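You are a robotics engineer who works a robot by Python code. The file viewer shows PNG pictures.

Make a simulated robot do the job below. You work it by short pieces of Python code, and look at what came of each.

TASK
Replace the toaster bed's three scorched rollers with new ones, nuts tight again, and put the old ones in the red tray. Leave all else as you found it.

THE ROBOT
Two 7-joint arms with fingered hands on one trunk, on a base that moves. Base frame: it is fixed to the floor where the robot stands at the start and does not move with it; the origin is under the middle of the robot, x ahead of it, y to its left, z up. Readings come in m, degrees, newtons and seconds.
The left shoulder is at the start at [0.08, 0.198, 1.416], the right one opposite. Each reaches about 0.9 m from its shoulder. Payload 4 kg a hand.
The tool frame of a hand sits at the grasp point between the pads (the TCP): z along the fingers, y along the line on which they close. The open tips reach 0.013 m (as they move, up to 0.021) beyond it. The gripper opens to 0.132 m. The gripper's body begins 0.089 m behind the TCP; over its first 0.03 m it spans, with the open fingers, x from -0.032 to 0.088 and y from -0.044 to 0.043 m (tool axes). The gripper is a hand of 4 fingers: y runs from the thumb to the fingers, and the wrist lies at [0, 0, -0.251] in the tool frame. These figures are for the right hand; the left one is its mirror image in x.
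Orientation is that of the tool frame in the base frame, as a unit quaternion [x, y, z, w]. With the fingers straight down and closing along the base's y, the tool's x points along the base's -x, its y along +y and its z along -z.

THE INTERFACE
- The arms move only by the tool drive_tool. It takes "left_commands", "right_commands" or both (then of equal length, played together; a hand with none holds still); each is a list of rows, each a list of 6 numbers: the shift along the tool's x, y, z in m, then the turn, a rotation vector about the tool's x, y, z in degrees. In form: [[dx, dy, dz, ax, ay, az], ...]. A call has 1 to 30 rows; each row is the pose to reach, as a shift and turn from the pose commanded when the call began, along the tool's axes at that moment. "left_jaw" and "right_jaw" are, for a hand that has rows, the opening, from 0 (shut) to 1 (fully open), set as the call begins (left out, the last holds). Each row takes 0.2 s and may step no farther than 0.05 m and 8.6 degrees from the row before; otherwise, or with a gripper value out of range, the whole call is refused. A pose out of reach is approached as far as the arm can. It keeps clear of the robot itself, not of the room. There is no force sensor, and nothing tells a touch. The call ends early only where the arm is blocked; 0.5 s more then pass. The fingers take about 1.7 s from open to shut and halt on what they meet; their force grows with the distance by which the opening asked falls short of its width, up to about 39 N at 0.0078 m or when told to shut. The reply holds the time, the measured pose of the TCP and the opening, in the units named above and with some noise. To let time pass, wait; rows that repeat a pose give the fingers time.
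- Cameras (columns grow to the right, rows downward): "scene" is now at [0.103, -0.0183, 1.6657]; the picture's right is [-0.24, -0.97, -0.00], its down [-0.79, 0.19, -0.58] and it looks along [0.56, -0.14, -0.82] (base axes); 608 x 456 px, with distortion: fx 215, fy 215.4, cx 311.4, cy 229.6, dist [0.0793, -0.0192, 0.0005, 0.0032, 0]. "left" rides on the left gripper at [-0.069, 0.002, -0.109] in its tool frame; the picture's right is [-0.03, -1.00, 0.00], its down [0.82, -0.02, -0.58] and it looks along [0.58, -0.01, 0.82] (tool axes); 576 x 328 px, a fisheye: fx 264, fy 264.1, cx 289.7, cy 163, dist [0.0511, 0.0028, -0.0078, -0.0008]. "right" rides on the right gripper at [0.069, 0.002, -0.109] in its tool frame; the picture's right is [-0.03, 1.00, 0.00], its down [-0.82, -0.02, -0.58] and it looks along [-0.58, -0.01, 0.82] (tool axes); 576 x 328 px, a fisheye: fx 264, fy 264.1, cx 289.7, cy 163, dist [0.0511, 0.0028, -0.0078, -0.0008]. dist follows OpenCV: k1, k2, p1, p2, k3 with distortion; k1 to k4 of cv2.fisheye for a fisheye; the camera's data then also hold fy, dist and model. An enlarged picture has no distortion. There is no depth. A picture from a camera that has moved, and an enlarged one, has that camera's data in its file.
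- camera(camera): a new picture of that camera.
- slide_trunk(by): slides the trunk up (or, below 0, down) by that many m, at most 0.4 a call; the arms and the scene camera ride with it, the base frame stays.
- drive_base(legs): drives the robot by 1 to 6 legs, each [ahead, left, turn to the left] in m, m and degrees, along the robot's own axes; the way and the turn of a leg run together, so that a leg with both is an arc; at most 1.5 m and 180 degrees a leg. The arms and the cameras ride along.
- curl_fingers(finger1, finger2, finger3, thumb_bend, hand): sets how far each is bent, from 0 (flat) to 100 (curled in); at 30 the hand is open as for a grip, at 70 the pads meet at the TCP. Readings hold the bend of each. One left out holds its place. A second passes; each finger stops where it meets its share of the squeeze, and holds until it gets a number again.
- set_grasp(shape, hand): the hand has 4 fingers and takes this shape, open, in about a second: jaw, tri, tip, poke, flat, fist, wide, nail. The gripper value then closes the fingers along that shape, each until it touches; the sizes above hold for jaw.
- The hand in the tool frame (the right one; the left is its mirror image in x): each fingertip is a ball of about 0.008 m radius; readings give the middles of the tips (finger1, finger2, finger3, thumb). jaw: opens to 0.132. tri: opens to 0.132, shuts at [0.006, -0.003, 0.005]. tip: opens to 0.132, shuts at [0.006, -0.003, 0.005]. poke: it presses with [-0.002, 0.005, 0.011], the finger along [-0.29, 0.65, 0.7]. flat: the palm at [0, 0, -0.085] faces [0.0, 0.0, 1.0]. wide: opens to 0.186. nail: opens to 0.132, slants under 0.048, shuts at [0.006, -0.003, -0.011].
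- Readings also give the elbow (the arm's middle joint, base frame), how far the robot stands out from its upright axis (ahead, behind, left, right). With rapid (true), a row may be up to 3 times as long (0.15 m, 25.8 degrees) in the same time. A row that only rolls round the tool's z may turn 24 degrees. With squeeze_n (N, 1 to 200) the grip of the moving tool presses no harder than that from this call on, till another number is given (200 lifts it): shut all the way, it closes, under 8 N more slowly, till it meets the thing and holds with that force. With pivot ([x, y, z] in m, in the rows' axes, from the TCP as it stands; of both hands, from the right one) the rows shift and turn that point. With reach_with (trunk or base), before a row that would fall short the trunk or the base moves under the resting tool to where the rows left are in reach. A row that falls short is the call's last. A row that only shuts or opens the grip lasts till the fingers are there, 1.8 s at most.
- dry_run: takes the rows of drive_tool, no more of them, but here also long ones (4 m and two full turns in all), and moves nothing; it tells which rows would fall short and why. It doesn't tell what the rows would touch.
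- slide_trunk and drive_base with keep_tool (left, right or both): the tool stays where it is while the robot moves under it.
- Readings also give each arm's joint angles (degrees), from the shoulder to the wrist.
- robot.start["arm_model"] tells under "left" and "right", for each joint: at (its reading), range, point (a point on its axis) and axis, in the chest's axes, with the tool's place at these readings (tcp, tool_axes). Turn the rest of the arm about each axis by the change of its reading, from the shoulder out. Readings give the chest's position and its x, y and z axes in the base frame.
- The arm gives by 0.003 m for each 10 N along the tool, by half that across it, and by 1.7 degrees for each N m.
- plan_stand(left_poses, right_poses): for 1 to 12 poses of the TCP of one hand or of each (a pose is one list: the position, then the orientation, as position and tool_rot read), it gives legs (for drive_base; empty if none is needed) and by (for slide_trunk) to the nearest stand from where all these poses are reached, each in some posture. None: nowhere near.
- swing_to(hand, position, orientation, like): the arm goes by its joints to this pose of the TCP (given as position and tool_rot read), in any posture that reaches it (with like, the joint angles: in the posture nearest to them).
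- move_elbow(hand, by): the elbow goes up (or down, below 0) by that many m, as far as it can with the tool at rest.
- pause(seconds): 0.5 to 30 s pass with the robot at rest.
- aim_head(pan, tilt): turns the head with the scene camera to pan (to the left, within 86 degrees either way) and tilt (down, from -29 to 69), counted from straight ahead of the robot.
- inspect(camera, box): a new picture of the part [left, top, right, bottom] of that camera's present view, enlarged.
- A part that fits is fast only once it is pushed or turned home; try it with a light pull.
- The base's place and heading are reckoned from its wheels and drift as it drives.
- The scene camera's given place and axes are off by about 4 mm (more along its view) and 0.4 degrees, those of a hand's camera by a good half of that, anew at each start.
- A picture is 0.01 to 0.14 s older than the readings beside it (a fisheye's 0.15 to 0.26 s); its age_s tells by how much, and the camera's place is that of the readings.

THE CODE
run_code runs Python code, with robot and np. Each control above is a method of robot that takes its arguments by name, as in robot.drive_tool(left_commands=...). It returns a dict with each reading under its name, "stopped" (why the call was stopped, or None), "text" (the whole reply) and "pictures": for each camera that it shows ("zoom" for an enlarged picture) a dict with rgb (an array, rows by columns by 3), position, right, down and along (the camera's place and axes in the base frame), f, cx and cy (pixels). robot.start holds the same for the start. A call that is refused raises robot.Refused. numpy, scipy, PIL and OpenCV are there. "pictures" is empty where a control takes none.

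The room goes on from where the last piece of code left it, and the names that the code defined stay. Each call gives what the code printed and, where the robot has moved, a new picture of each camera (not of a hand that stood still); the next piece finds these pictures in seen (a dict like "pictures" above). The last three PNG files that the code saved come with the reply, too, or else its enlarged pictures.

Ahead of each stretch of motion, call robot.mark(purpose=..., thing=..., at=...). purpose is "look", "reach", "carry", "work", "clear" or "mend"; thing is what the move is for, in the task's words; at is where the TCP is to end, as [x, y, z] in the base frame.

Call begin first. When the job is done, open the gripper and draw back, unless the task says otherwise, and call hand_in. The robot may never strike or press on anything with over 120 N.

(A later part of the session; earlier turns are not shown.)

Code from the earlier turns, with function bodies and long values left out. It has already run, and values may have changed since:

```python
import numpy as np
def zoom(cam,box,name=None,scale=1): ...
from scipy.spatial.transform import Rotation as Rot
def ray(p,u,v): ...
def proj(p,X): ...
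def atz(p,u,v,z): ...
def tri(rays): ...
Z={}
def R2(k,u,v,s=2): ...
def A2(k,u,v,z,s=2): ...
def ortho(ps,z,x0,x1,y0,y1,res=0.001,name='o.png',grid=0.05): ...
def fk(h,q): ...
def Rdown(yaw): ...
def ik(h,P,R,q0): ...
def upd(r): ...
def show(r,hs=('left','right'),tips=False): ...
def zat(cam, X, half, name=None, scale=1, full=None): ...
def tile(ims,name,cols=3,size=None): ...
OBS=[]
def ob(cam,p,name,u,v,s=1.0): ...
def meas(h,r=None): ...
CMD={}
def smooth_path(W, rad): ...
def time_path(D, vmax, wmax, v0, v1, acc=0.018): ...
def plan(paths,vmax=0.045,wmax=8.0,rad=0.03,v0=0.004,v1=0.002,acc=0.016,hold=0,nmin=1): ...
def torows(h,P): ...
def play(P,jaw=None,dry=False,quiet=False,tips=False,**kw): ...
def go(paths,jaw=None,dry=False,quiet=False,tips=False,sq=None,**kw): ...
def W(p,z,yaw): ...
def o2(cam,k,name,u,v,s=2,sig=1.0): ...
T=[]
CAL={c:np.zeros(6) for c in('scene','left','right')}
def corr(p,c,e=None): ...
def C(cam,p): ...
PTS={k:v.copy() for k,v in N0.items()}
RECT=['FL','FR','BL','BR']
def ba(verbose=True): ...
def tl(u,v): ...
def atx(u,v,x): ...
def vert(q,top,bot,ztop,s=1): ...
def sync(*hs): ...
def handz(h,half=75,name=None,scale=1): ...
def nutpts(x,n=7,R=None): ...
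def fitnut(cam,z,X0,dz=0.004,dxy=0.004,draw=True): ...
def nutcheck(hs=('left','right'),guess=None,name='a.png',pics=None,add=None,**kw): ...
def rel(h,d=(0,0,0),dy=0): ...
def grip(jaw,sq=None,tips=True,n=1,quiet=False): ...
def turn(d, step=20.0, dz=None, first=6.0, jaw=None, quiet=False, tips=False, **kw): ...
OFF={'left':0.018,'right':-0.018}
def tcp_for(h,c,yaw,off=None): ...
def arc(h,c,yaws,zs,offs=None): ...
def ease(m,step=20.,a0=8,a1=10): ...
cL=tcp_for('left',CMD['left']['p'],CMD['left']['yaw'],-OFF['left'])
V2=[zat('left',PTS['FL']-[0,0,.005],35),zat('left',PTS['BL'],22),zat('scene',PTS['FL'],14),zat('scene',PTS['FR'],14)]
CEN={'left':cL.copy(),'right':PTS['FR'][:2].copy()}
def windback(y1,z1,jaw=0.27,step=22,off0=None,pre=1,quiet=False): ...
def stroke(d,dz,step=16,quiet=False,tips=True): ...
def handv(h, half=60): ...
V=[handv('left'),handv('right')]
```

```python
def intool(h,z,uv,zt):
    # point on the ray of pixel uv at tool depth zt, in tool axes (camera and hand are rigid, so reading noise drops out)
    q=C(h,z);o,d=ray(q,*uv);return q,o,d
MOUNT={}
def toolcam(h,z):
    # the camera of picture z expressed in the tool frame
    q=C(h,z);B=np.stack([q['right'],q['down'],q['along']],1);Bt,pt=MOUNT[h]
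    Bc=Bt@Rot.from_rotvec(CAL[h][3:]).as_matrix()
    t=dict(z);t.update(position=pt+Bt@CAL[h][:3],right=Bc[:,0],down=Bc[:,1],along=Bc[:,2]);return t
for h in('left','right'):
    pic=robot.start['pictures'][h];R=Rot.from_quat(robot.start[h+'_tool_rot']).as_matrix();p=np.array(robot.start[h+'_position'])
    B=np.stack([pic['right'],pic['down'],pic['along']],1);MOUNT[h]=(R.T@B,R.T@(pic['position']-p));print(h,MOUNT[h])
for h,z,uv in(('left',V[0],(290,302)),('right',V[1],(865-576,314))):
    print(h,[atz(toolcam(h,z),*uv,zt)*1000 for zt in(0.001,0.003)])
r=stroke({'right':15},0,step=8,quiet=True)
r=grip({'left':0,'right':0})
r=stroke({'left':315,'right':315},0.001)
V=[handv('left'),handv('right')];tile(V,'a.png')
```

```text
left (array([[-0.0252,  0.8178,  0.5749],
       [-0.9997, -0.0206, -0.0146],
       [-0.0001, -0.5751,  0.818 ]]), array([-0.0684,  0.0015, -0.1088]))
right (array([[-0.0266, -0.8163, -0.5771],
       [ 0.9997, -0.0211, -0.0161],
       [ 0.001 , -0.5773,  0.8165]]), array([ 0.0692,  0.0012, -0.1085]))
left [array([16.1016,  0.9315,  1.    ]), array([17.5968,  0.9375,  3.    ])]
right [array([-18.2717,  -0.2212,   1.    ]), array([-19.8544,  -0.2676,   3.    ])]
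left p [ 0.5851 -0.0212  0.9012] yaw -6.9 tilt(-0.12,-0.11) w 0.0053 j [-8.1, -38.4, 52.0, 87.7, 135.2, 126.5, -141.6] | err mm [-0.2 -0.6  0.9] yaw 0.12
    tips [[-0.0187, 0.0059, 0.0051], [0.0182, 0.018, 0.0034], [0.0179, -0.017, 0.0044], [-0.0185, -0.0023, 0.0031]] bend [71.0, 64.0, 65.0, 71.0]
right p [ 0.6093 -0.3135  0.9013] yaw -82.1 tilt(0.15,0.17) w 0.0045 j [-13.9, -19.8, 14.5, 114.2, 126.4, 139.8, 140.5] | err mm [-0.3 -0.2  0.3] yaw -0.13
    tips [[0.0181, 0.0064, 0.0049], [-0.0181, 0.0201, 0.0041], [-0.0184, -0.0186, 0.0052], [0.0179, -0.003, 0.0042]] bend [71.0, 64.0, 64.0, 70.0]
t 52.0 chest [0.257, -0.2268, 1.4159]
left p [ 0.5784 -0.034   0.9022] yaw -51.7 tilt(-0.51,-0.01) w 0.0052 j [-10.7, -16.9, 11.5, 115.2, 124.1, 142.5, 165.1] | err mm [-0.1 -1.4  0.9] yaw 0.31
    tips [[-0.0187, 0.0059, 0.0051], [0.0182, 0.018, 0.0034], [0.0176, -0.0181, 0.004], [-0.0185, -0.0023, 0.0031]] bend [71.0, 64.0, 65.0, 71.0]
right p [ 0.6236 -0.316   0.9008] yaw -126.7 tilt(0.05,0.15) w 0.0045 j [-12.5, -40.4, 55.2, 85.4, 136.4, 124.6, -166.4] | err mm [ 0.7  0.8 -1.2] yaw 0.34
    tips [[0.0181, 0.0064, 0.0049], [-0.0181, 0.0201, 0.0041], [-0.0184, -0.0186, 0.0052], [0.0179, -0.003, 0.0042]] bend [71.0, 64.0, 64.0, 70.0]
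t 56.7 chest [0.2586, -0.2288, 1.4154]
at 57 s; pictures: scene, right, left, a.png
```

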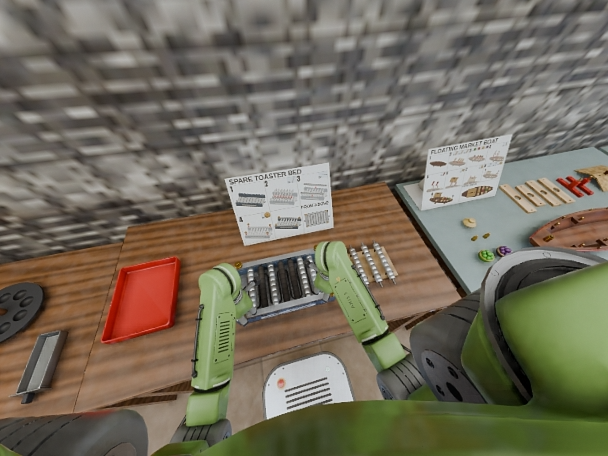

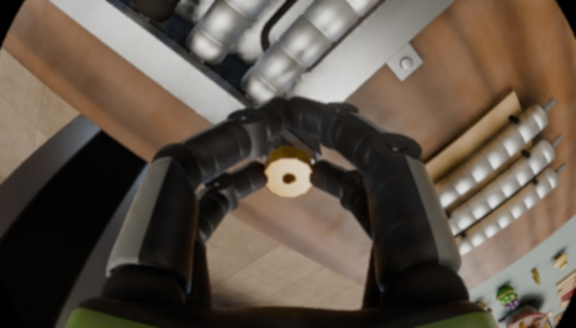

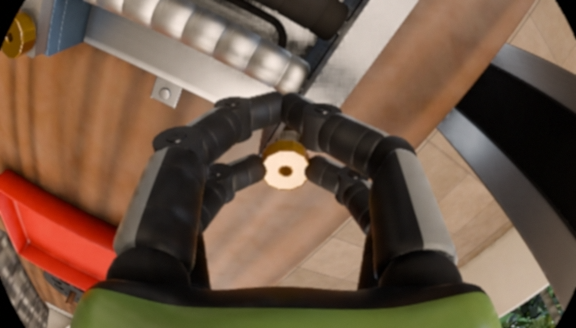

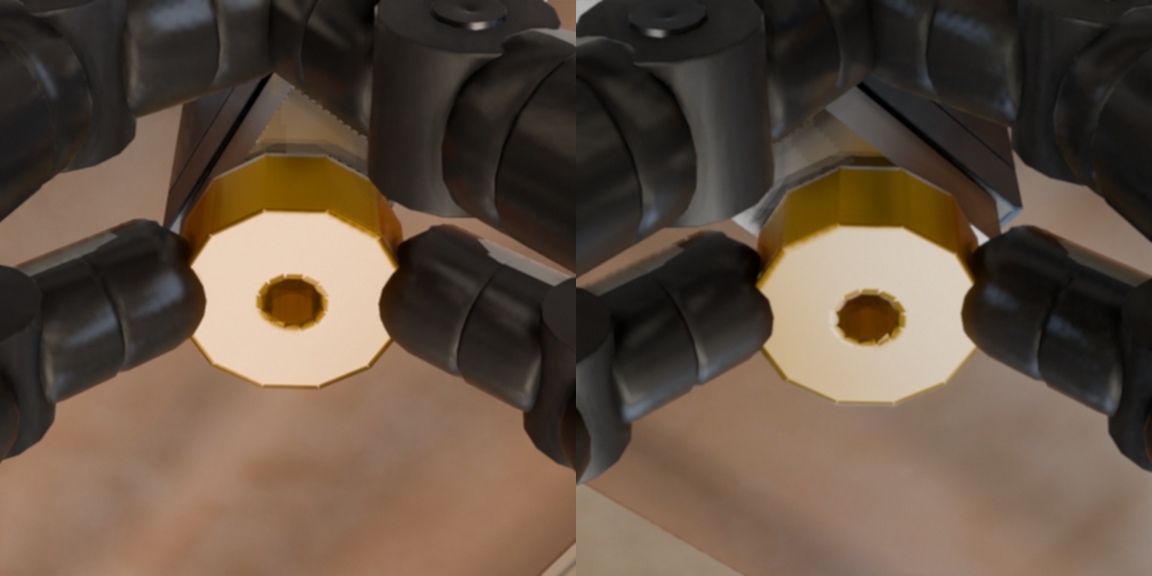

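```python
ML={'left':[],'right':[]}
def logmount(r):
    for h in('left','right'):
        if h in r.get('pictures',{}) and h+'_tool_rot' in r:
            pic=r['pictures'][h];R=Rot.from_quat(r[h+'_tool_rot']).as_matrix();p=np.array(r[h+'_position'])
            B=np.stack([pic['right'],pic['down'],pic['along']],1);ML[h].append((R.T@B,R.T@(pic['position']-p)))
_upd=upd
def upd(r):
    logmount(r);return _upd(r)
logmount(robot.start);logmount(r)
r=go({h:[rel(h,(0,0,0.004))] for h in('left','right')},vmax=0.003)
V2=[handv('left'),handv('right')];tile(V+V2,'a.png',2)
```

```text
left p [ 0.5788 -0.0333  0.9022] yaw -51.8 tilt(-0.36,-0.21) w 0.0052 j [-10.5, -17.1, 11.8, 115.5, 123.9, 143.0, 164.5] | err mm [ 0.3 -0.7 -3.1] yaw 0.15
right p [ 0.6231 -0.3153  0.9023] yaw -127.0 tilt(0.10,0.31) w 0.0043 j [-12.2, -40.8, 55.4, 85.8, 136.4, 124.9, -166.5] | err mm [ 0.2  1.5 -3.7] yaw -0.02
t 57.5 chest [0.2588, -0.2275, 1.4142]
at 58 s; pictures: scene, a.png
```

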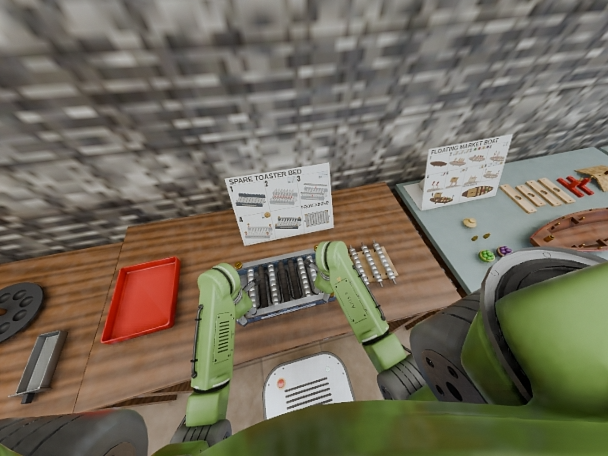

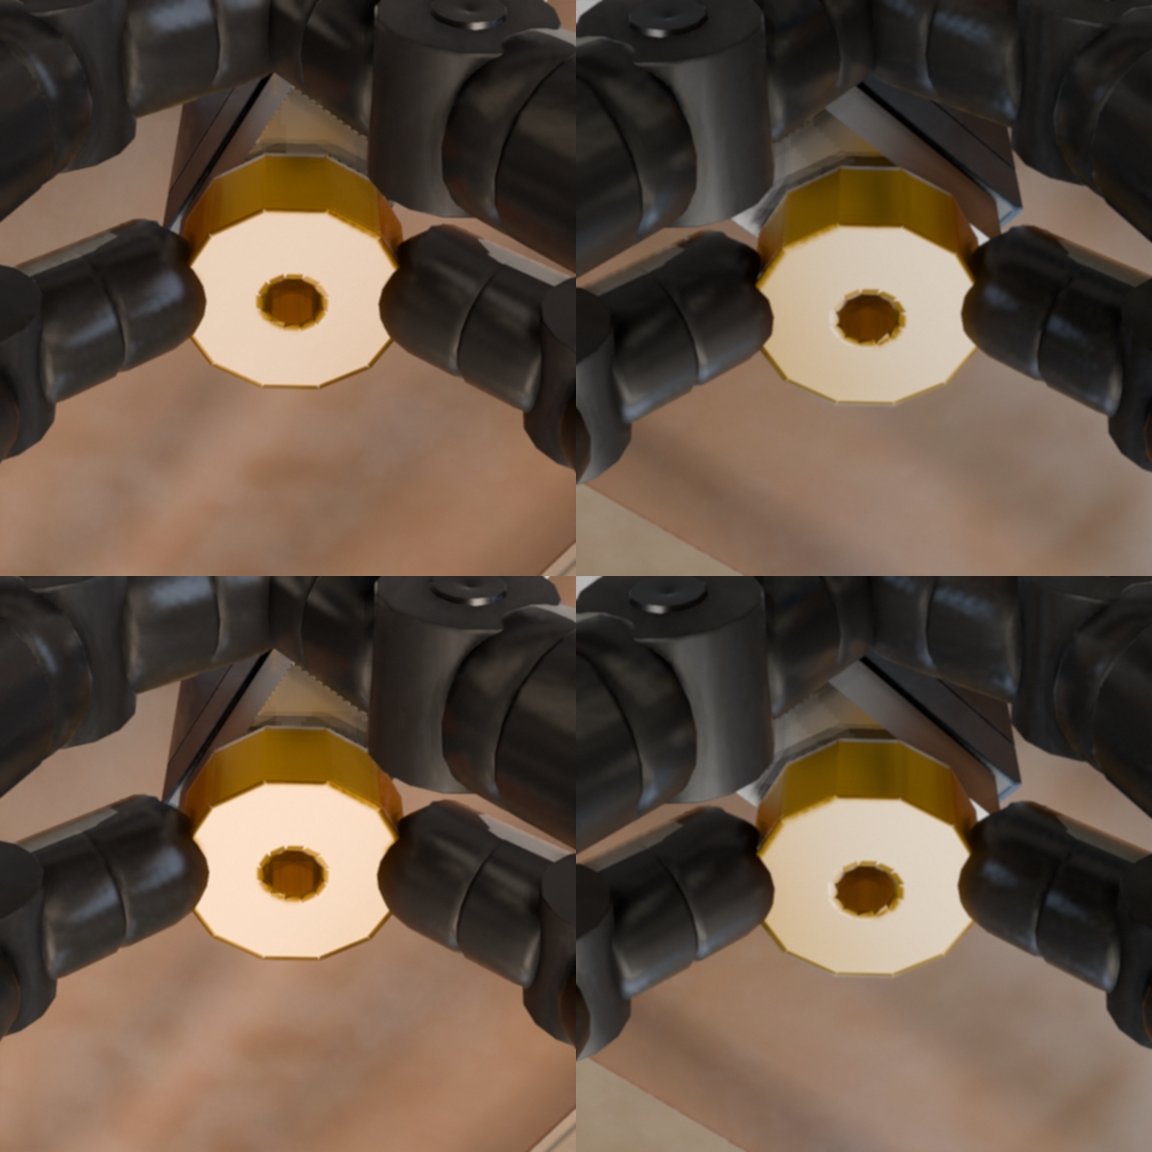

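```python
def stroke(d,dz,step=16,quiet=False,tips=False,pull=0.0):
    m=max(abs(x) for x in d.values());f=ease(m,step);g=np.clip((f-.75)/.25,0,1)
    P={h:arc(h,CEN[h],CMD[h]['yaw']+d[h]*f,CMD[h]['p'][2]+(dz[h] if isinstance(dz,dict) else dz)*f+pull*g) for h in d}
    return play(P,rapid=True,quiet=quiet,tips=tips)
r=windback({'left':-22,'right':-97},{'left':0.9007,'right':0.9017},pre=2)
V0=[handv('left'),handv('right')]
r=grip({'left':0,'right':0},tips=False,quiet=True)
r=stroke({'left':330,'right':330},0.001,pull=0.003)
V=[handv('left'),handv('right')];tile(V0+V,'a.png',2)
```

```text
left p [ 0.5845 -0.026   0.9018] yaw -22.0 tilt(-0.07,0.25) w 0.0356 j [-9.3, -39.5, 53.8, 86.5, 135.5, 125.8, -155.2] | err mm [ 0.4 -0.8  1.1] yaw -0.01
right p [ 0.6133 -0.3141  0.9021] yaw -97.2 tilt(-0.16,0.01) w 0.0364 j [-13.6, -17.7, 12.6, 114.7, 124.9, 141.7, 153.8] | err mm [-1.  -0.8  0.4] yaw -0.22
t 62.4 chest [0.2582, -0.2271, 1.415]
left p [ 0.5786 -0.0337  0.9038] yaw -51.8 tilt(-0.15,-0.31) w 0.0051 j [-10.4, -16.8, 11.1, 115.9, 124.4, 142.7, 164.5] | err mm [ 0.1 -1.1 -0.9] yaw 0.15
right p [ 0.6232 -0.3161  0.9044] yaw -126.8 tilt(-0.10,0.20) w 0.0064 j [-12.1, -40.5, 55.2, 86.0, 136.0, 125.3, -167.0] | err mm [ 0.3  0.7 -1.3] yaw 0.23
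t 72.5 chest [0.2585, -0.2268, 1.4155]
at 73 s; pictures: scene, a.png
```

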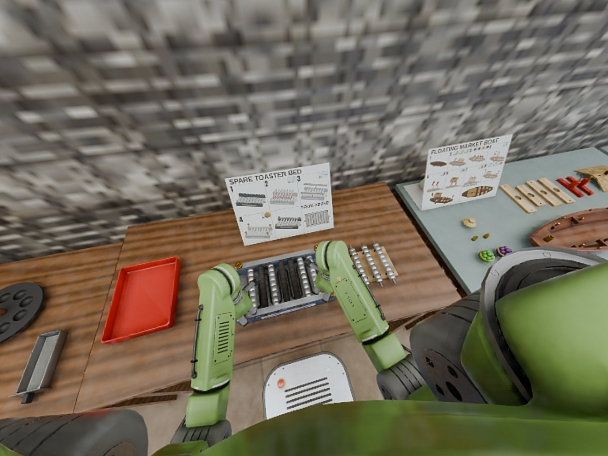

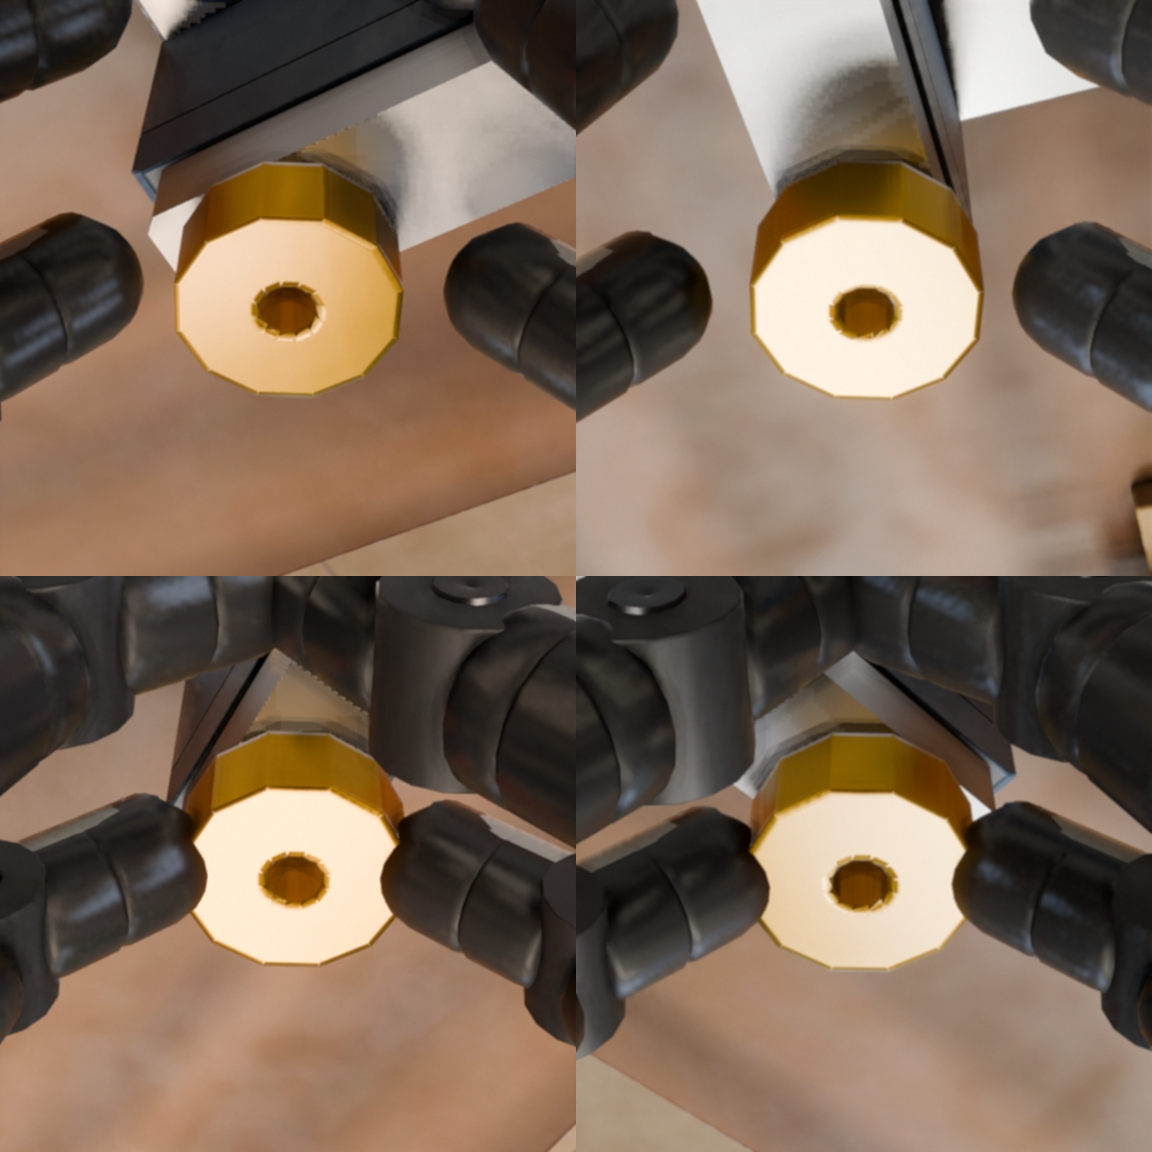

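```python
r=go({h:[rel(h,(0,0,0.003))] for h in('left','right')},vmax=0.003)
V2=[handv('left'),handv('right')];tile(V+V2,'a.png',2)
```

```text
left p [ 0.5785 -0.0349  0.9046] yaw -52.0 tilt(0.06,-0.41) w 0.0050 j [-10.6, -17.1, 11.2, 116.4, 124.3, 142.8, 164.7] | err mm [-0.  -2.3 -3.1] yaw 0.05
right p [ 0.6235 -0.317   0.9053] yaw -127.1 tilt(0.00,0.26) w 0.0061 j [-11.9, -40.8, 55.4, 86.4, 136.1, 125.5, -167.0] | err mm [ 0.6 -0.2 -3.4] yaw -0.13
t 75.3 chest [0.2596, -0.2281, 1.4149]
at 76 s; pictures: scene, a.png
```

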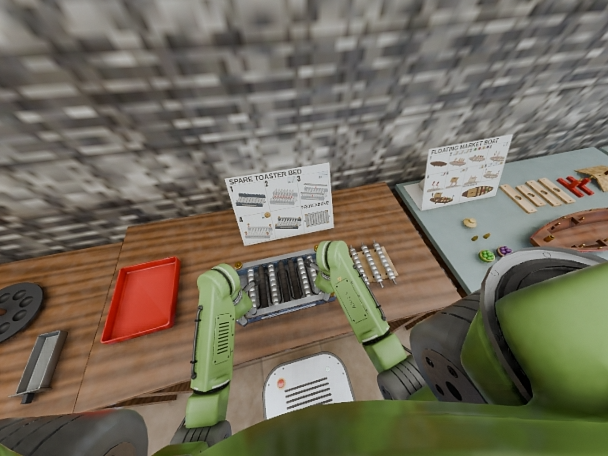

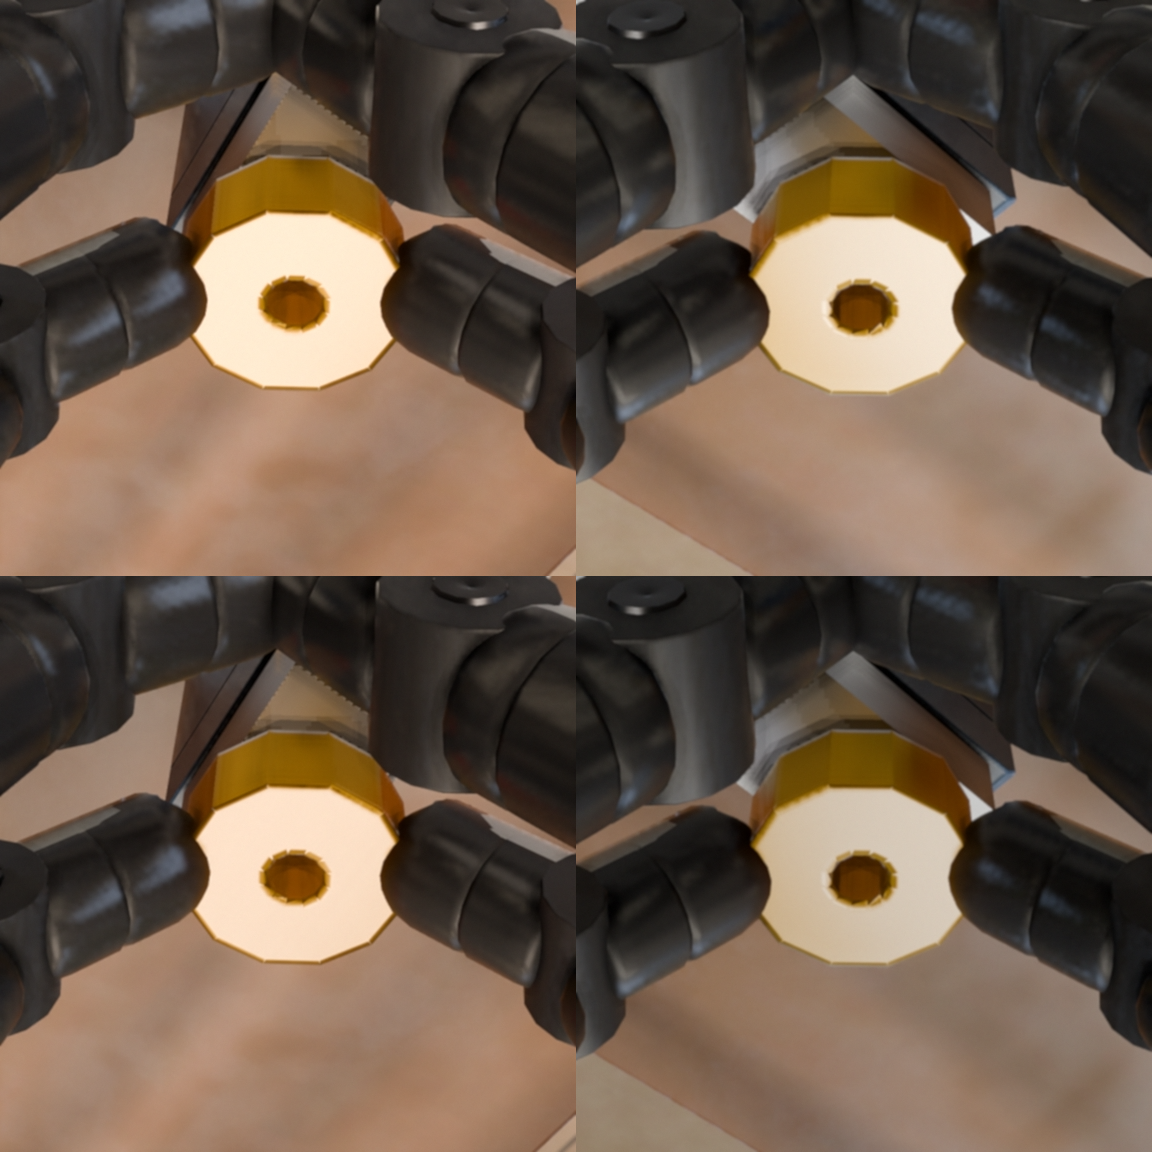

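```python
def relz(q,nuv,wuv,Wrel=None,zW=0.8745,zn=0.8985):
    Wp=atz(q,*wuv,zW)
    if Wrel is None: return (Wp-atz(q,*nuv,zn))[:2]
    ax=Wp[:2]-Wrel;o,d=ray(q,*nuv);t=((ax-o[:2])@d[:2])/(d[:2]@d[:2]);X=o+t*d
    return X[2],np.linalg.norm(X[:2]-ax)
o16=[x for x in OBS if x['t']==16.5][0]
WL=relz(C('left',o16['p']),(273.5,398),(145,255));print(WL)
print('t8.5',relz(C('left',T[1][0]),((689+.5)/2-.5,(399+.5)/2-.5),((477+.5)/2-.5,(305+.5)/2-.5),WL))
print('615',relz(C('left',V0[0]),(288.5,311),(133,172),WL))
print('945',relz(C('left',V[0]),(294,304),(167,228),WL),relz(C('left',V2[0]),(295,302),(168,226),WL))
a=zoom('left',[235,125,305,175]);b=zoom('right',[270,125,340,175])
tile([a,b],'a.png')
```

```text
[0.0109 0.0188]
t8.5 (np.float64(0.8952820123140743), np.float64(7.613880532976217e-05))
615 (np.float64(0.8998034245230824), np.float64(0.0005900516223287747))
945 (np.float64(0.9023374509696219), np.float64(0.0026902912566857773)) (np.float64(0.9022789233923882), np.float64(0.0027293108525838447))
at 78 s; pictures: a.png
```

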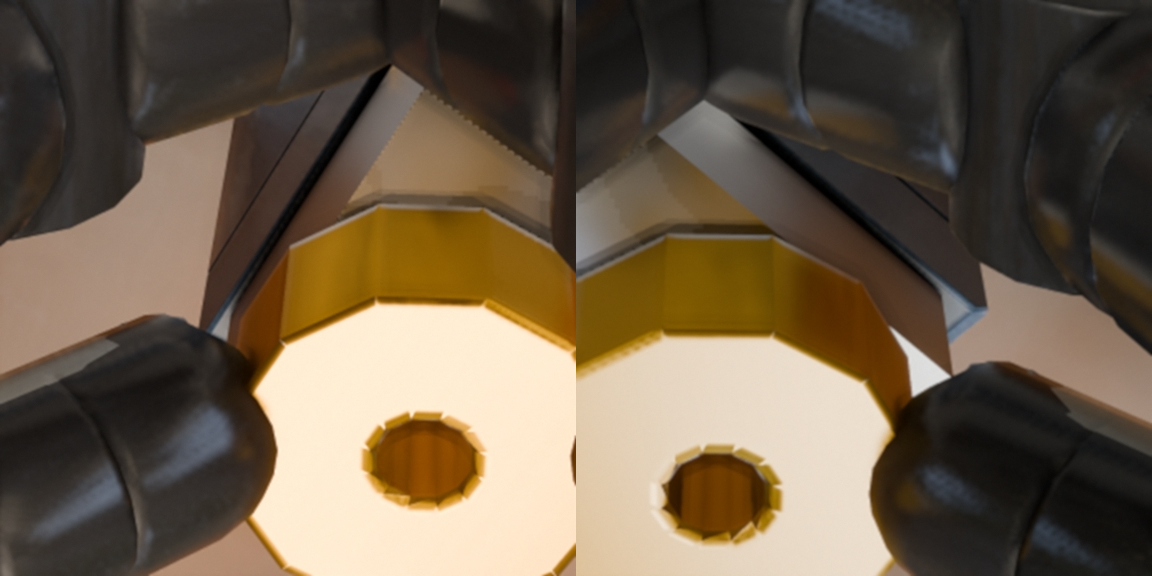

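```python
KEEP={'s3':V,'s3p':V2,'w3':V0,'s3z':[a,b]}
r=windback({'left':-22,'right':-97},{'left':0.9015,'right':0.9022},pre=2)
V0=[handv('left'),handv('right')];KEEP['w4']=V0
r=grip({'left':0,'right':0},tips=False,quiet=True)
r=stroke({'left':330,'right':330},0.001,pull=0.004)
V=[handv('left'),handv('right')];KEEP['s4']=V
tile(KEEP['w3']+V0,'a.png',2);tile(KEEP['s3p']+V,'b.png',2)
```

```text
left p [ 0.584  -0.0259  0.9026] yaw -21.9 tilt(-0.34,0.07) w 0.0359 j [-9.1, -39.4, 53.9, 86.5, 135.2, 126.4, -155.6] | err mm [-0.1 -0.7  1.1] yaw 0.10
right p [ 0.6131 -0.312   0.9034] yaw -97.2 tilt(-0.32,0.02) w 0.0365 j [-13.4, -17.5, 12.4, 114.9, 124.6, 142.2, 153.3] | err mm [-1.2  1.3  1.2] yaw -0.22
t 84.6 chest [0.2581, -0.2281, 1.416]
left p [ 0.5784 -0.0338  0.905 ] yaw -51.7 tilt(-0.25,-0.26) w 0.0076 j [-10.6, -16.7, 10.9, 116.3, 123.7, 143.2, 164.6] | err mm [-0.1 -1.2 -1.5] yaw 0.30
right p [ 0.6228 -0.3158  0.9045] yaw -126.9 tilt(0.15,0.21) w 0.0051 j [-12.2, -40.8, 55.3, 86.5, 136.0, 125.4, -166.9] | err mm [-0.1  1.  -2.7] yaw 0.13
t 94.8 chest [0.2597, -0.2277, 1.4147]
at 95 s; pictures: scene, a.png, b.png
```

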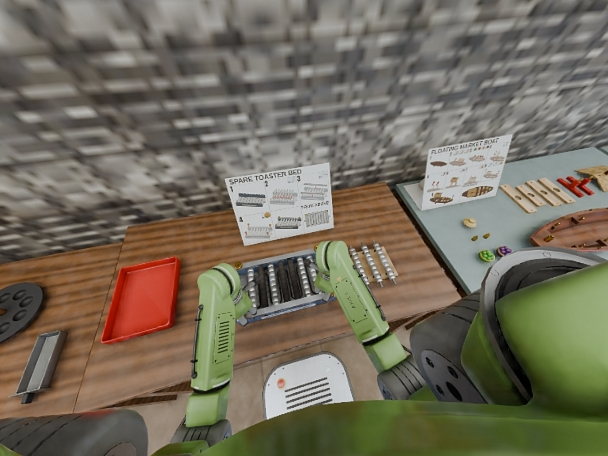

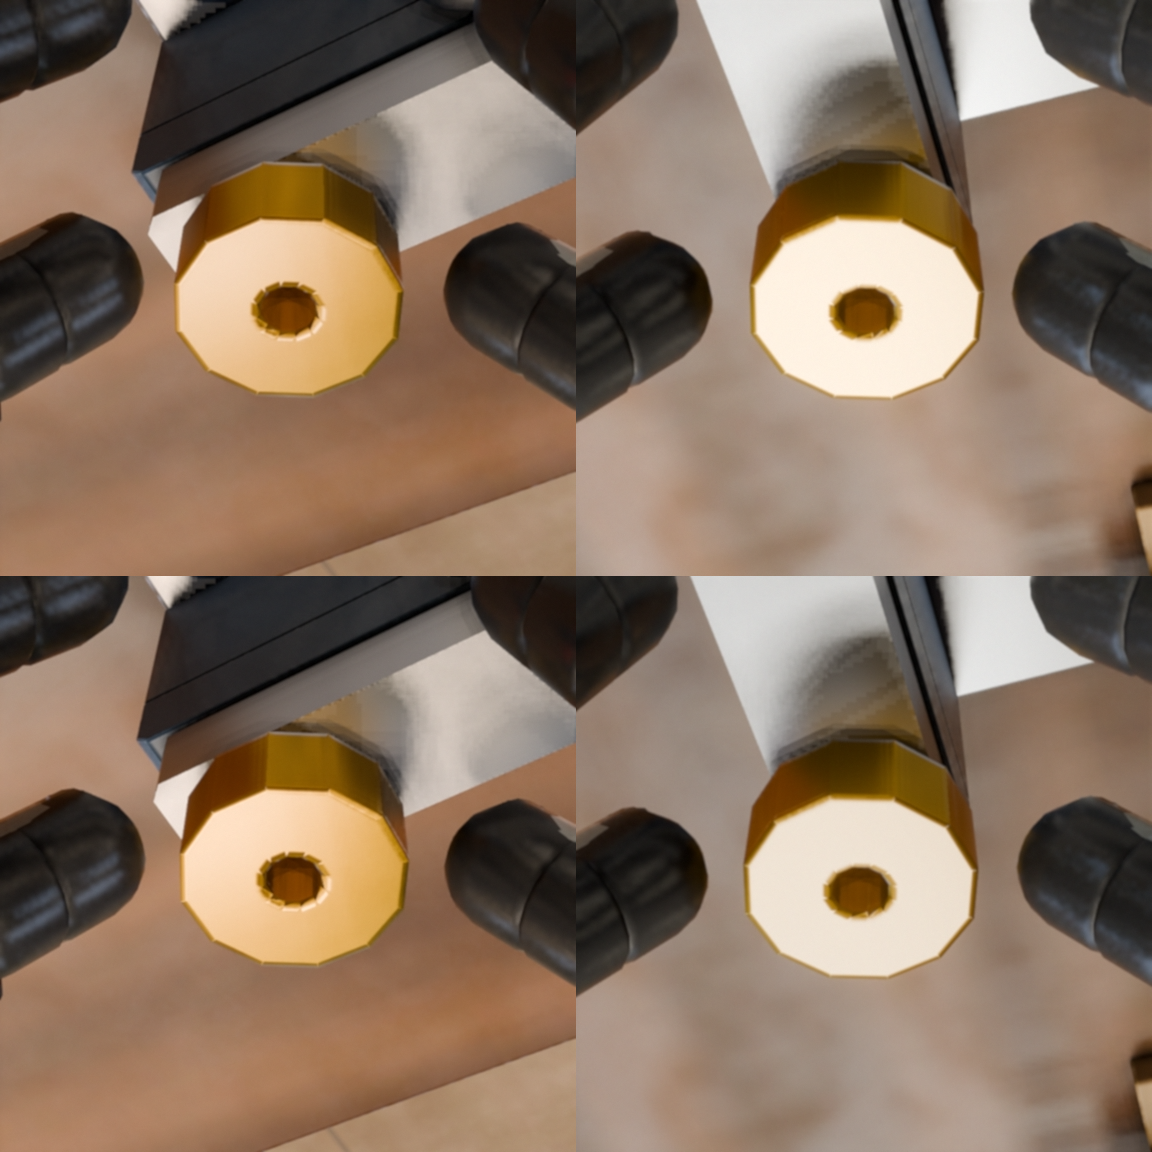

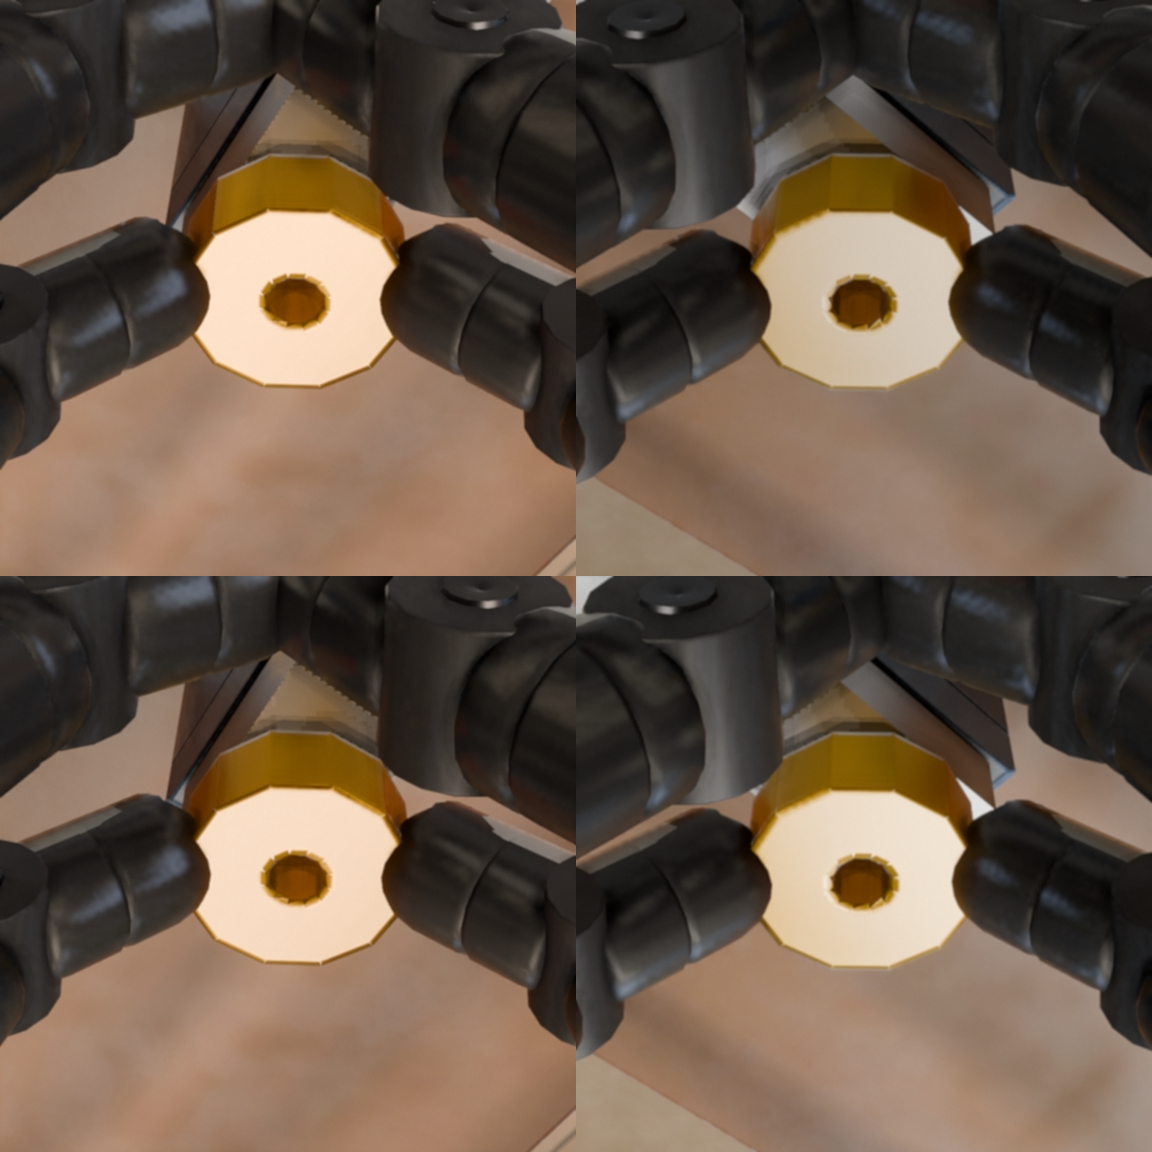

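```python
def cycle(y0,z0,d,dz,pull=0.0,step=18):
    r=windback(y0,z0,pre=1,quiet=True,step=24)
    m=max(abs(x) for x in d.values());f=np.r_[0,0,ease(m,step)];g=np.clip((f-.75)/.25,0,1)
    P={h:arc(h,CEN[h],CMD[h]['yaw']+d[h]*f,CMD[h]['p'][2]+dz*f+pull*g) for h in d}
    return play(P,{h:0 for h in d},rapid=True)
r=cycle({'left':-22,'right':-97},{'left':0.9024,'right':0.9031},{'left':330,'right':330},0.001,0.004)
V=[handv('left'),handv('right')];KEEP['s5']=V
tile(KEEP['s4']+V,'b.png',2)
```

```text
left p [ 0.5781 -0.0331  0.9091] yaw -52.0 tilt(-0.31,-0.11) w 0.0055 j [-10.6, -16.4, 11.5, 116.1, 122.2, 145.3, 162.7] | err mm [-0.4 -0.5  1.7] yaw 0.05
right p [ 0.6231 -0.316   0.9089] yaw -127.2 tilt(-0.26,0.00) w 0.0053 j [-12.4, -40.5, 55.9, 86.0, 135.1, 126.9, -167.4] | err mm [0.2 0.8 0.8] yaw -0.18
t 111.5 chest [0.2575, -0.2271, 1.4149]
at 111 s; pictures: scene, right, left, b.png
```

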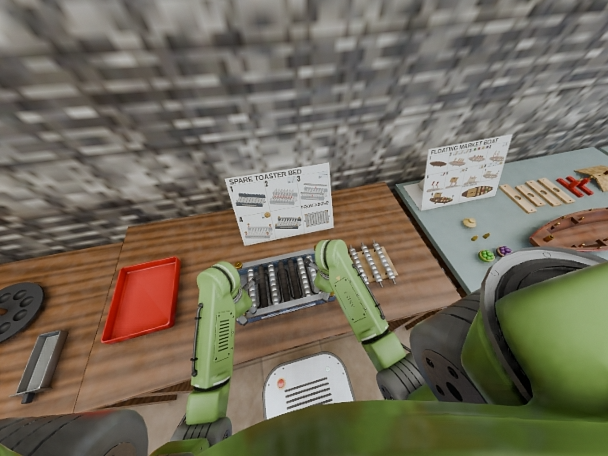

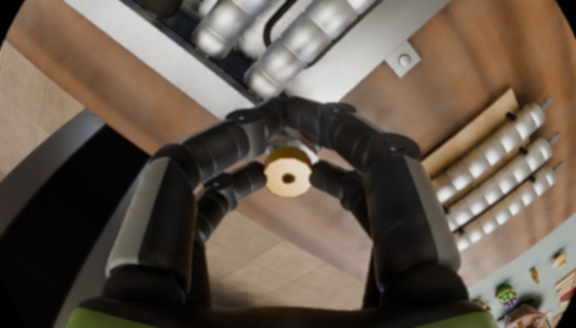

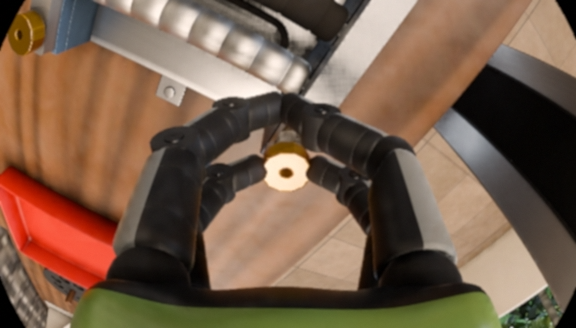

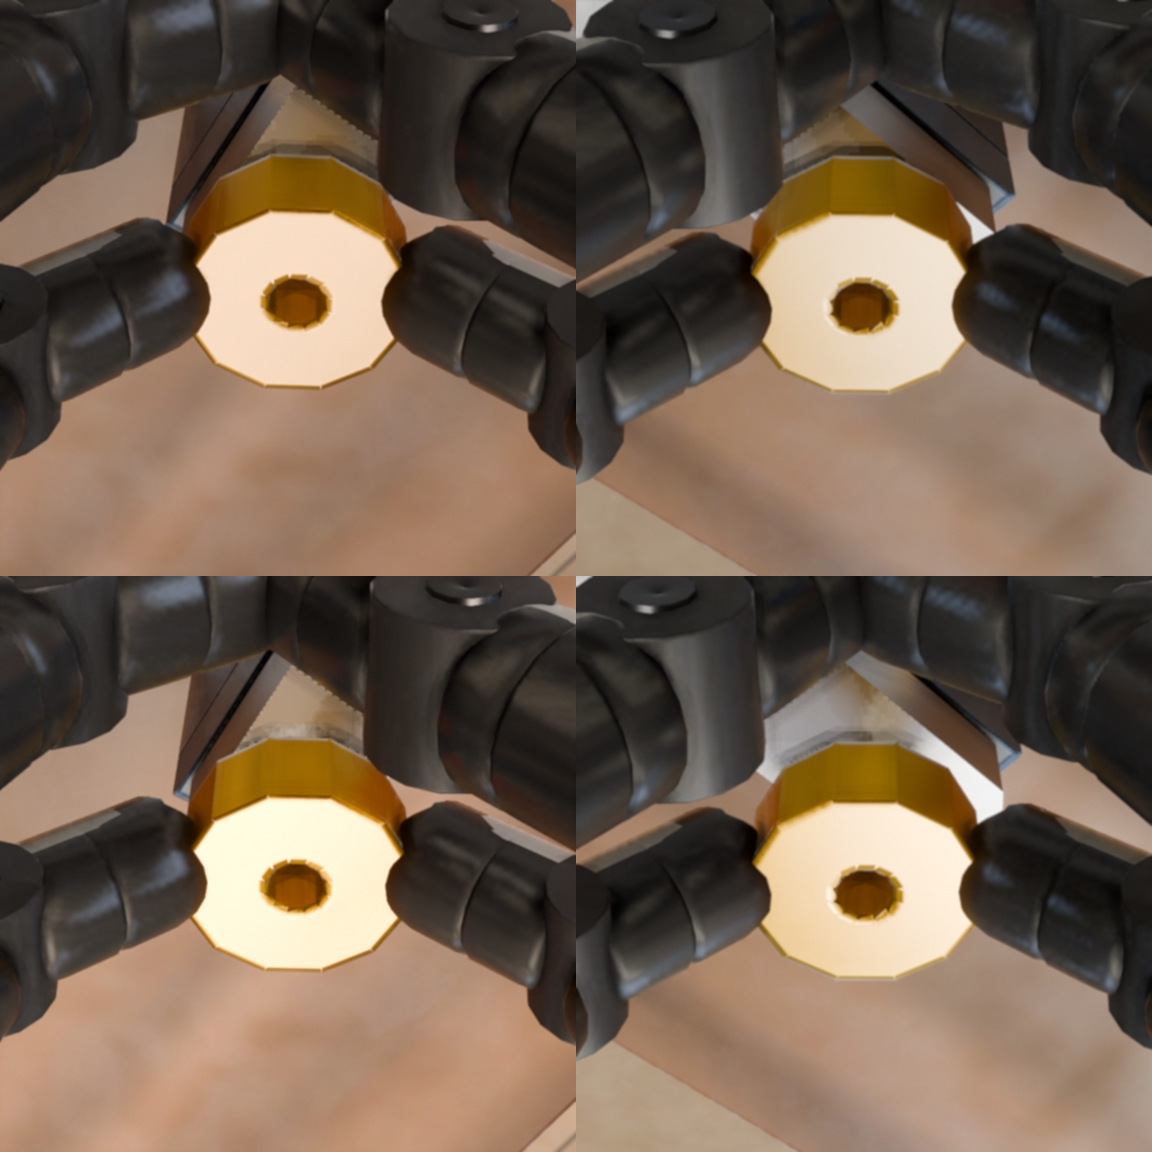

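```python
BC=sum(PTS[n] for n in RECT)/4;d=(PTS['BL']+PTS['BR']-PTS['FL']-PTS['FR']);d2=(PTS['BL']+PTS['FL']-PTS['BR']-PTS['FR'])
TH=np.degrees(np.arctan2(d2[1],d2[0]))-90;print(BC,TH,np.linalg.norm(d)/2,np.linalg.norm(d2)/2)
UH=np.array([np.cos(np.radians(TH)),np.sin(np.radians(TH)),0]);VH=np.array([-UH[1],UH[0],0])
def bed(u,v,z=0): return np.r_[BC[:2],0]+u*UH+v*VH+np.array([0,0,z])
def tobed(X): X=np.array(X,float);return np.array([(X-BC)@UH,(X-BC)@VH,X[2]])
print(vert(C('right',Z['r0']),(122,513),(147,381),0.8725,2))
q=C('right',Z['r1']);print(vert(q,(222,540),(140,514),0.8645,2),tobed(atz(q,111,270,0.8645)))
def RC(cam,k,u,v,s=2): return ray(C(cam,Z[k]),(u+.5)/s-.5,(v+.5)/s-.5)
X,e=tri([RC('right','t1',665,1020),RC('scene','sf',338,56)]) ;print('sheet corner?',X,e)
X,e=tri([RC('right','t1',665,1020),RC('right','r1',0,0)])
Z['u1']=zoom('right',[370,30,440,90]);Z['u2']=zoom('left',[140,60,205,120]);Z['u3']=zoom('right',[420,70,570,270])
Z['u4']=zoom('scene',[215,225,405,335])
tile([Z['u1'],Z['u2'],Z['u3'],Z['u4']],'a.png',2)
```

```text
[ 0.6833 -0.1612  0.8985] 8.210706412884178 0.18962140765739885 0.3159271148799592
(array([ 0.6014, -0.3536,  0.8725]), np.float64(0.8250589555868582), np.float64(4.2167038716011e-06))
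(array([ 0.6087, -0.355 ,  0.8645]), np.float64(0.8307415511610068), np.float64(0.00024333463057758496)) [-0.1015 -0.1811  0.8645]
sheet corner? [ 0.5655 -0.1553  1.1918] [0.0887827235183739, 0.08878272351837392]
at 111 s; pictures: a.png
```

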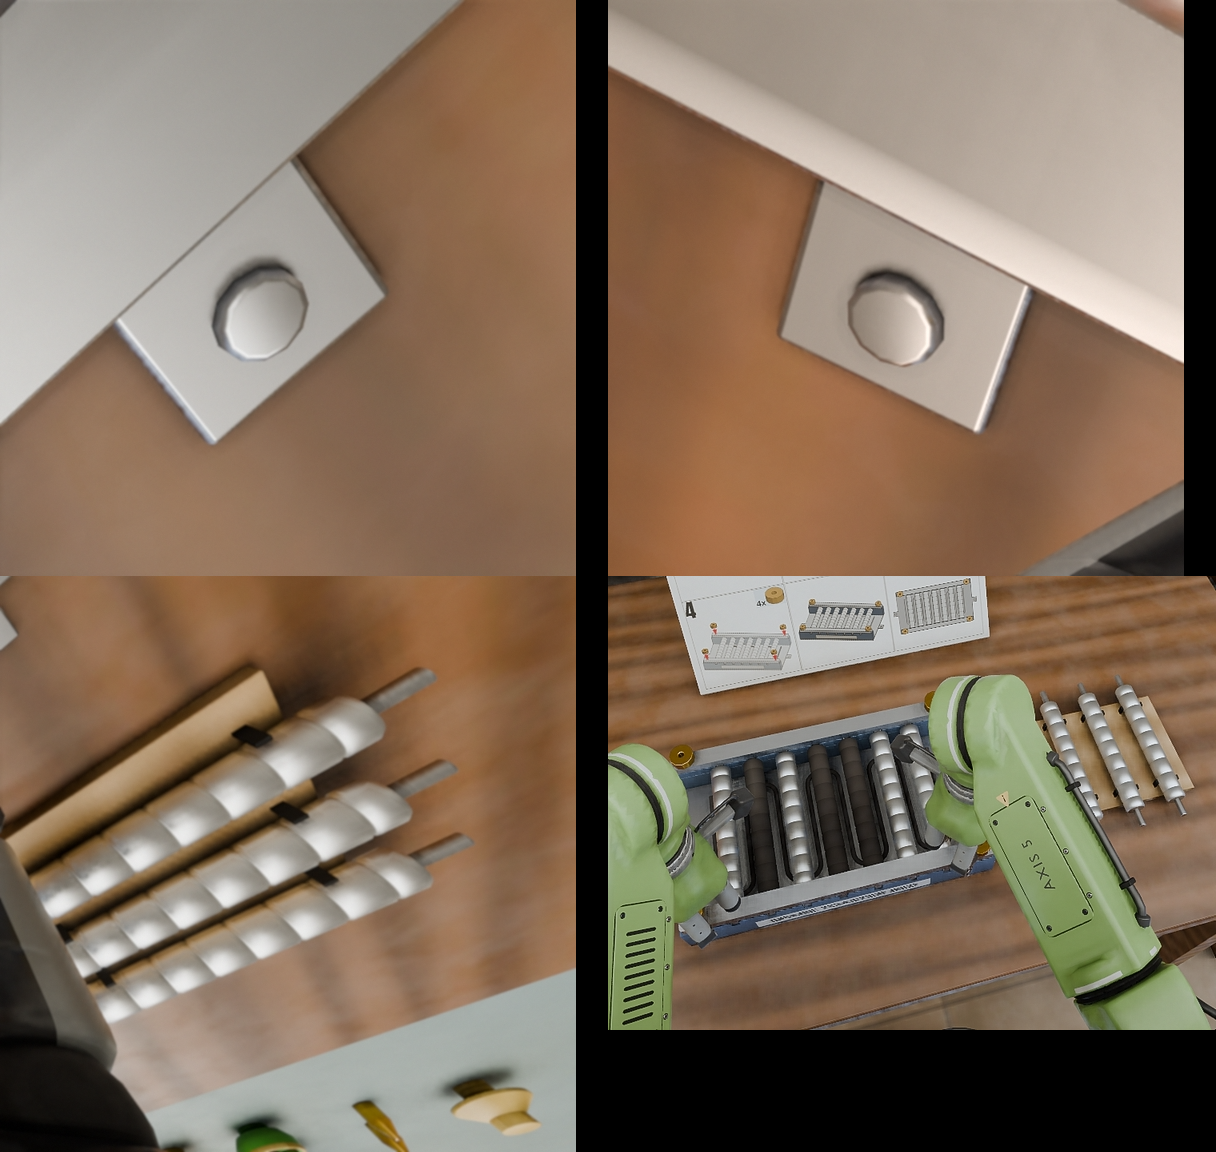

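```python
ob('right',Z['u1'],'lugR',263,317);ob('left',Z['u2'],'lugL',287,322)
def obt(cam,p,name,u,v,t,s=1.0):
    ob(cam,p,name,u,v,s);OBS[-1]['t']=t
h2=lambda u,v:((u+.5)/2-.5,(v+.5)/2-.5)
oR=[x for x in OBS if x['name']=='lugR'][0]['p'];oL=[x for x in OBS if x['name']=='lugL'][0]['p']
obt('right',oR,'lugRf',384,362,8.5);ob('right',Z['u1'],'lugRf',386,294)
obt('left',oL,'lugLn',298,392,8.5);ob('left',Z['u2'],'lugLn',373,432)
obt('left',Z['l1'],'lugRf',*h2(1133,432),3.5,2);obt('left',Z['l1'],'lugR',*h2(1097,469),3.5,2);obt('left',Z['l1'],'lugL',*h2(9,443),3.5,2)
obt('left',Z['l2'],'BL',*h2(90,261),3.5,2);obt('left',Z['l2'],'BR',*h2(1023,293),3.5,2);obt('left',Z['l2'],'lugLn',*h2(265,590),3.5,2)
obt('right',Z['r1'],'FR',*h2(474,668),3.5,2);obt('right',Z['r3'],'BR',474/1.5-.17,644/1.5-.17,3.5,2)
obt('right',Z['r2'],'brdF',*h2(1100,932),3.5,2);ob('right',Z['u3'],'brdF',263,670-576);obt('left',Z['l2'],'brdF',*h2(1078,443),3.5,2)
for n,a,b in(('n1f',(969,1072),(433,675)),('n2f',(757,1076),(455,765)),('n3f',(549,1081),(470,840))):
    obt('right',Z['r2'],n,*h2(*a),3.5,3);ob('right',Z['u3'],n,b[0],b[1]-576,3)
for n,a,b in(('n1n',(879,182),(630,645)),('n2n',(561,190),(651,710)),('n3n',(246,200),(667,764))):
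    obt('right',Z['r2'],n,*h2(*a),3.5,3);obt('right',Z['rf'],n,*h2(*b),8.5,2)
s=ba()
for n in PTS: print(n,tobed(PTS[n]))
```

```text
cost 28.335293710235355 n 48
scene [ 2.1  1.4 -0.3] [-0.34  0.25 -0.16]
left [ 1.   1.7 -2.7] [ 0.04 -0.09 -0.04]
right [ 1.4  0.7 -0.3] [ 0.28  0.25 -0.15]
BL [0.7548 0.009  0.8978] sd mm [0.6 0.4 0.7]
BR [ 0.8004 -0.3037  0.8978] sd mm [0.6 0.4 0.7]
FL [ 0.5668 -0.0185  0.898 ] sd mm [0.4 0.3 0.7]
FR [ 0.6123 -0.3312  0.8981] sd mm [0.3 0.4 0.6]
brdF [ 0.7932 -0.4268  0.8281] sd mm [1.2 1.1 1.7]
lugL [0.6559 0.028  0.822 ] sd mm [0.5 0.7 1.5]
lugLn [0.6428 0.0354 0.8198] sd mm [0.5 0.9 1.9]
lugR [ 0.7114 -0.35    0.822 ] sd mm [0.5 0.7 1.5]
lugRf [ 0.7233 -0.3562  0.8233] sd mm [1.1 1.4 2.9]
n1f [ 0.8326 -0.4561  0.8413] sd mm [2.9 1.8 3.1]
n1n [ 0.628  -0.4855  0.8426] sd mm [1.3 1.6 3.6]
n2f [ 0.8416 -0.5105  0.8402] sd mm [3.4 2.3 3.5]
n2n [ 0.6359 -0.5391  0.8425] sd mm [1.4 2.4 4.3]
n3f [ 0.8483 -0.5636  0.8413] sd mm [3.9 3.1 3.8]
n3n [ 0.6438 -0.5922  0.8427] sd mm [1.7 3.7 5.1]
res [('r', 'FR', 0.6), ('r', 'BR', 0.4), ('s', 'FR', 0.1), ('s', 'BR', 0.2), ('s', 'BL', 0.3), ('l', 'BL', 0.7), ('l', 'BR', 1.5), ('r', 'FR', 1.4), ('r', 'BR', 0.9), ('l', 'FL', 0.6), ('l', 'lugL', 0.6), ('r', 'lugR', 1.1), ('s', 'BL', 0.1), ('s', 'BR', 0.7), ('l', 'FL', 0.9), ('r', 'FR', 0.2), ('l', 'FL', 0.7), ('r', 'FR', 0.5), ('l', 'FL', 0.9), ('r', 'lugR', 0.3), ('l', 'lugL', 0.5), ('r', 'lugRf', 1.3), ('r', 'lugRf', 0.7), ('l', 'lugLn', 0.5), ('l', 'lugLn', 0.5), ('l', 'lugRf', 1.2), ('l', 'lugR', 1.4), ('l', 'lugL', 1.3), ('l', 'BL', 2.4), ('l', 'BR', 0.6), ('l', 'lugLn', 1.7), ('r', 'FR', 3.8), ('r', 'BR', 1.9), ('r', 'brdF', 1.5), ('r', 'brdF', 0.3), ('l', 'brdF', 1.7), ('r', 'n1f', 1.0), ('r', 'n1f', 0.5), ('r', 'n2f', 0.8), ('r', 'n2f', 1.0),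 ('r', 'n3f', 0.8), ('r', 'n3f', 0.9), ('r', 'n1n', 2.2), ('r', 'n1n', 2.6), ('r', 'n2n', 1.9), ('r', 'n2n', 2.0), ('r', 'n3n', 1.8), ('r', 'n3n', 2.2)]
FR [-0.0946 -0.1582  0.8981]
BR [ 0.0955 -0.1577  0.8978]
BL [0.0951 0.1582 0.8978]
FL [-0.095   0.1578  0.898 ]
lugL [-0.0002  0.1911  0.822 ]
lugR [ 0.0008 -0.1909  0.822 ]
brdF [ 0.0708 -0.2786  0.8281]
lugLn [-0.012   0.2004  0.8198]
lugRf [ 0.0117 -0.1987  0.8233]
n1f [ 0.1056 -0.3132  0.8413]
n1n [-0.1011 -0.3131  0.8426]
n2f [ 0.1067 -0.3684  0.8402]
n2n [-0.1009 -0.3672  0.8425]
n3f [ 0.1058 -0.4219  0.8413]
n3n [-0.1007 -0.4209  0.8427]
at 111 s; pictures: none, as the robot has not moved
```

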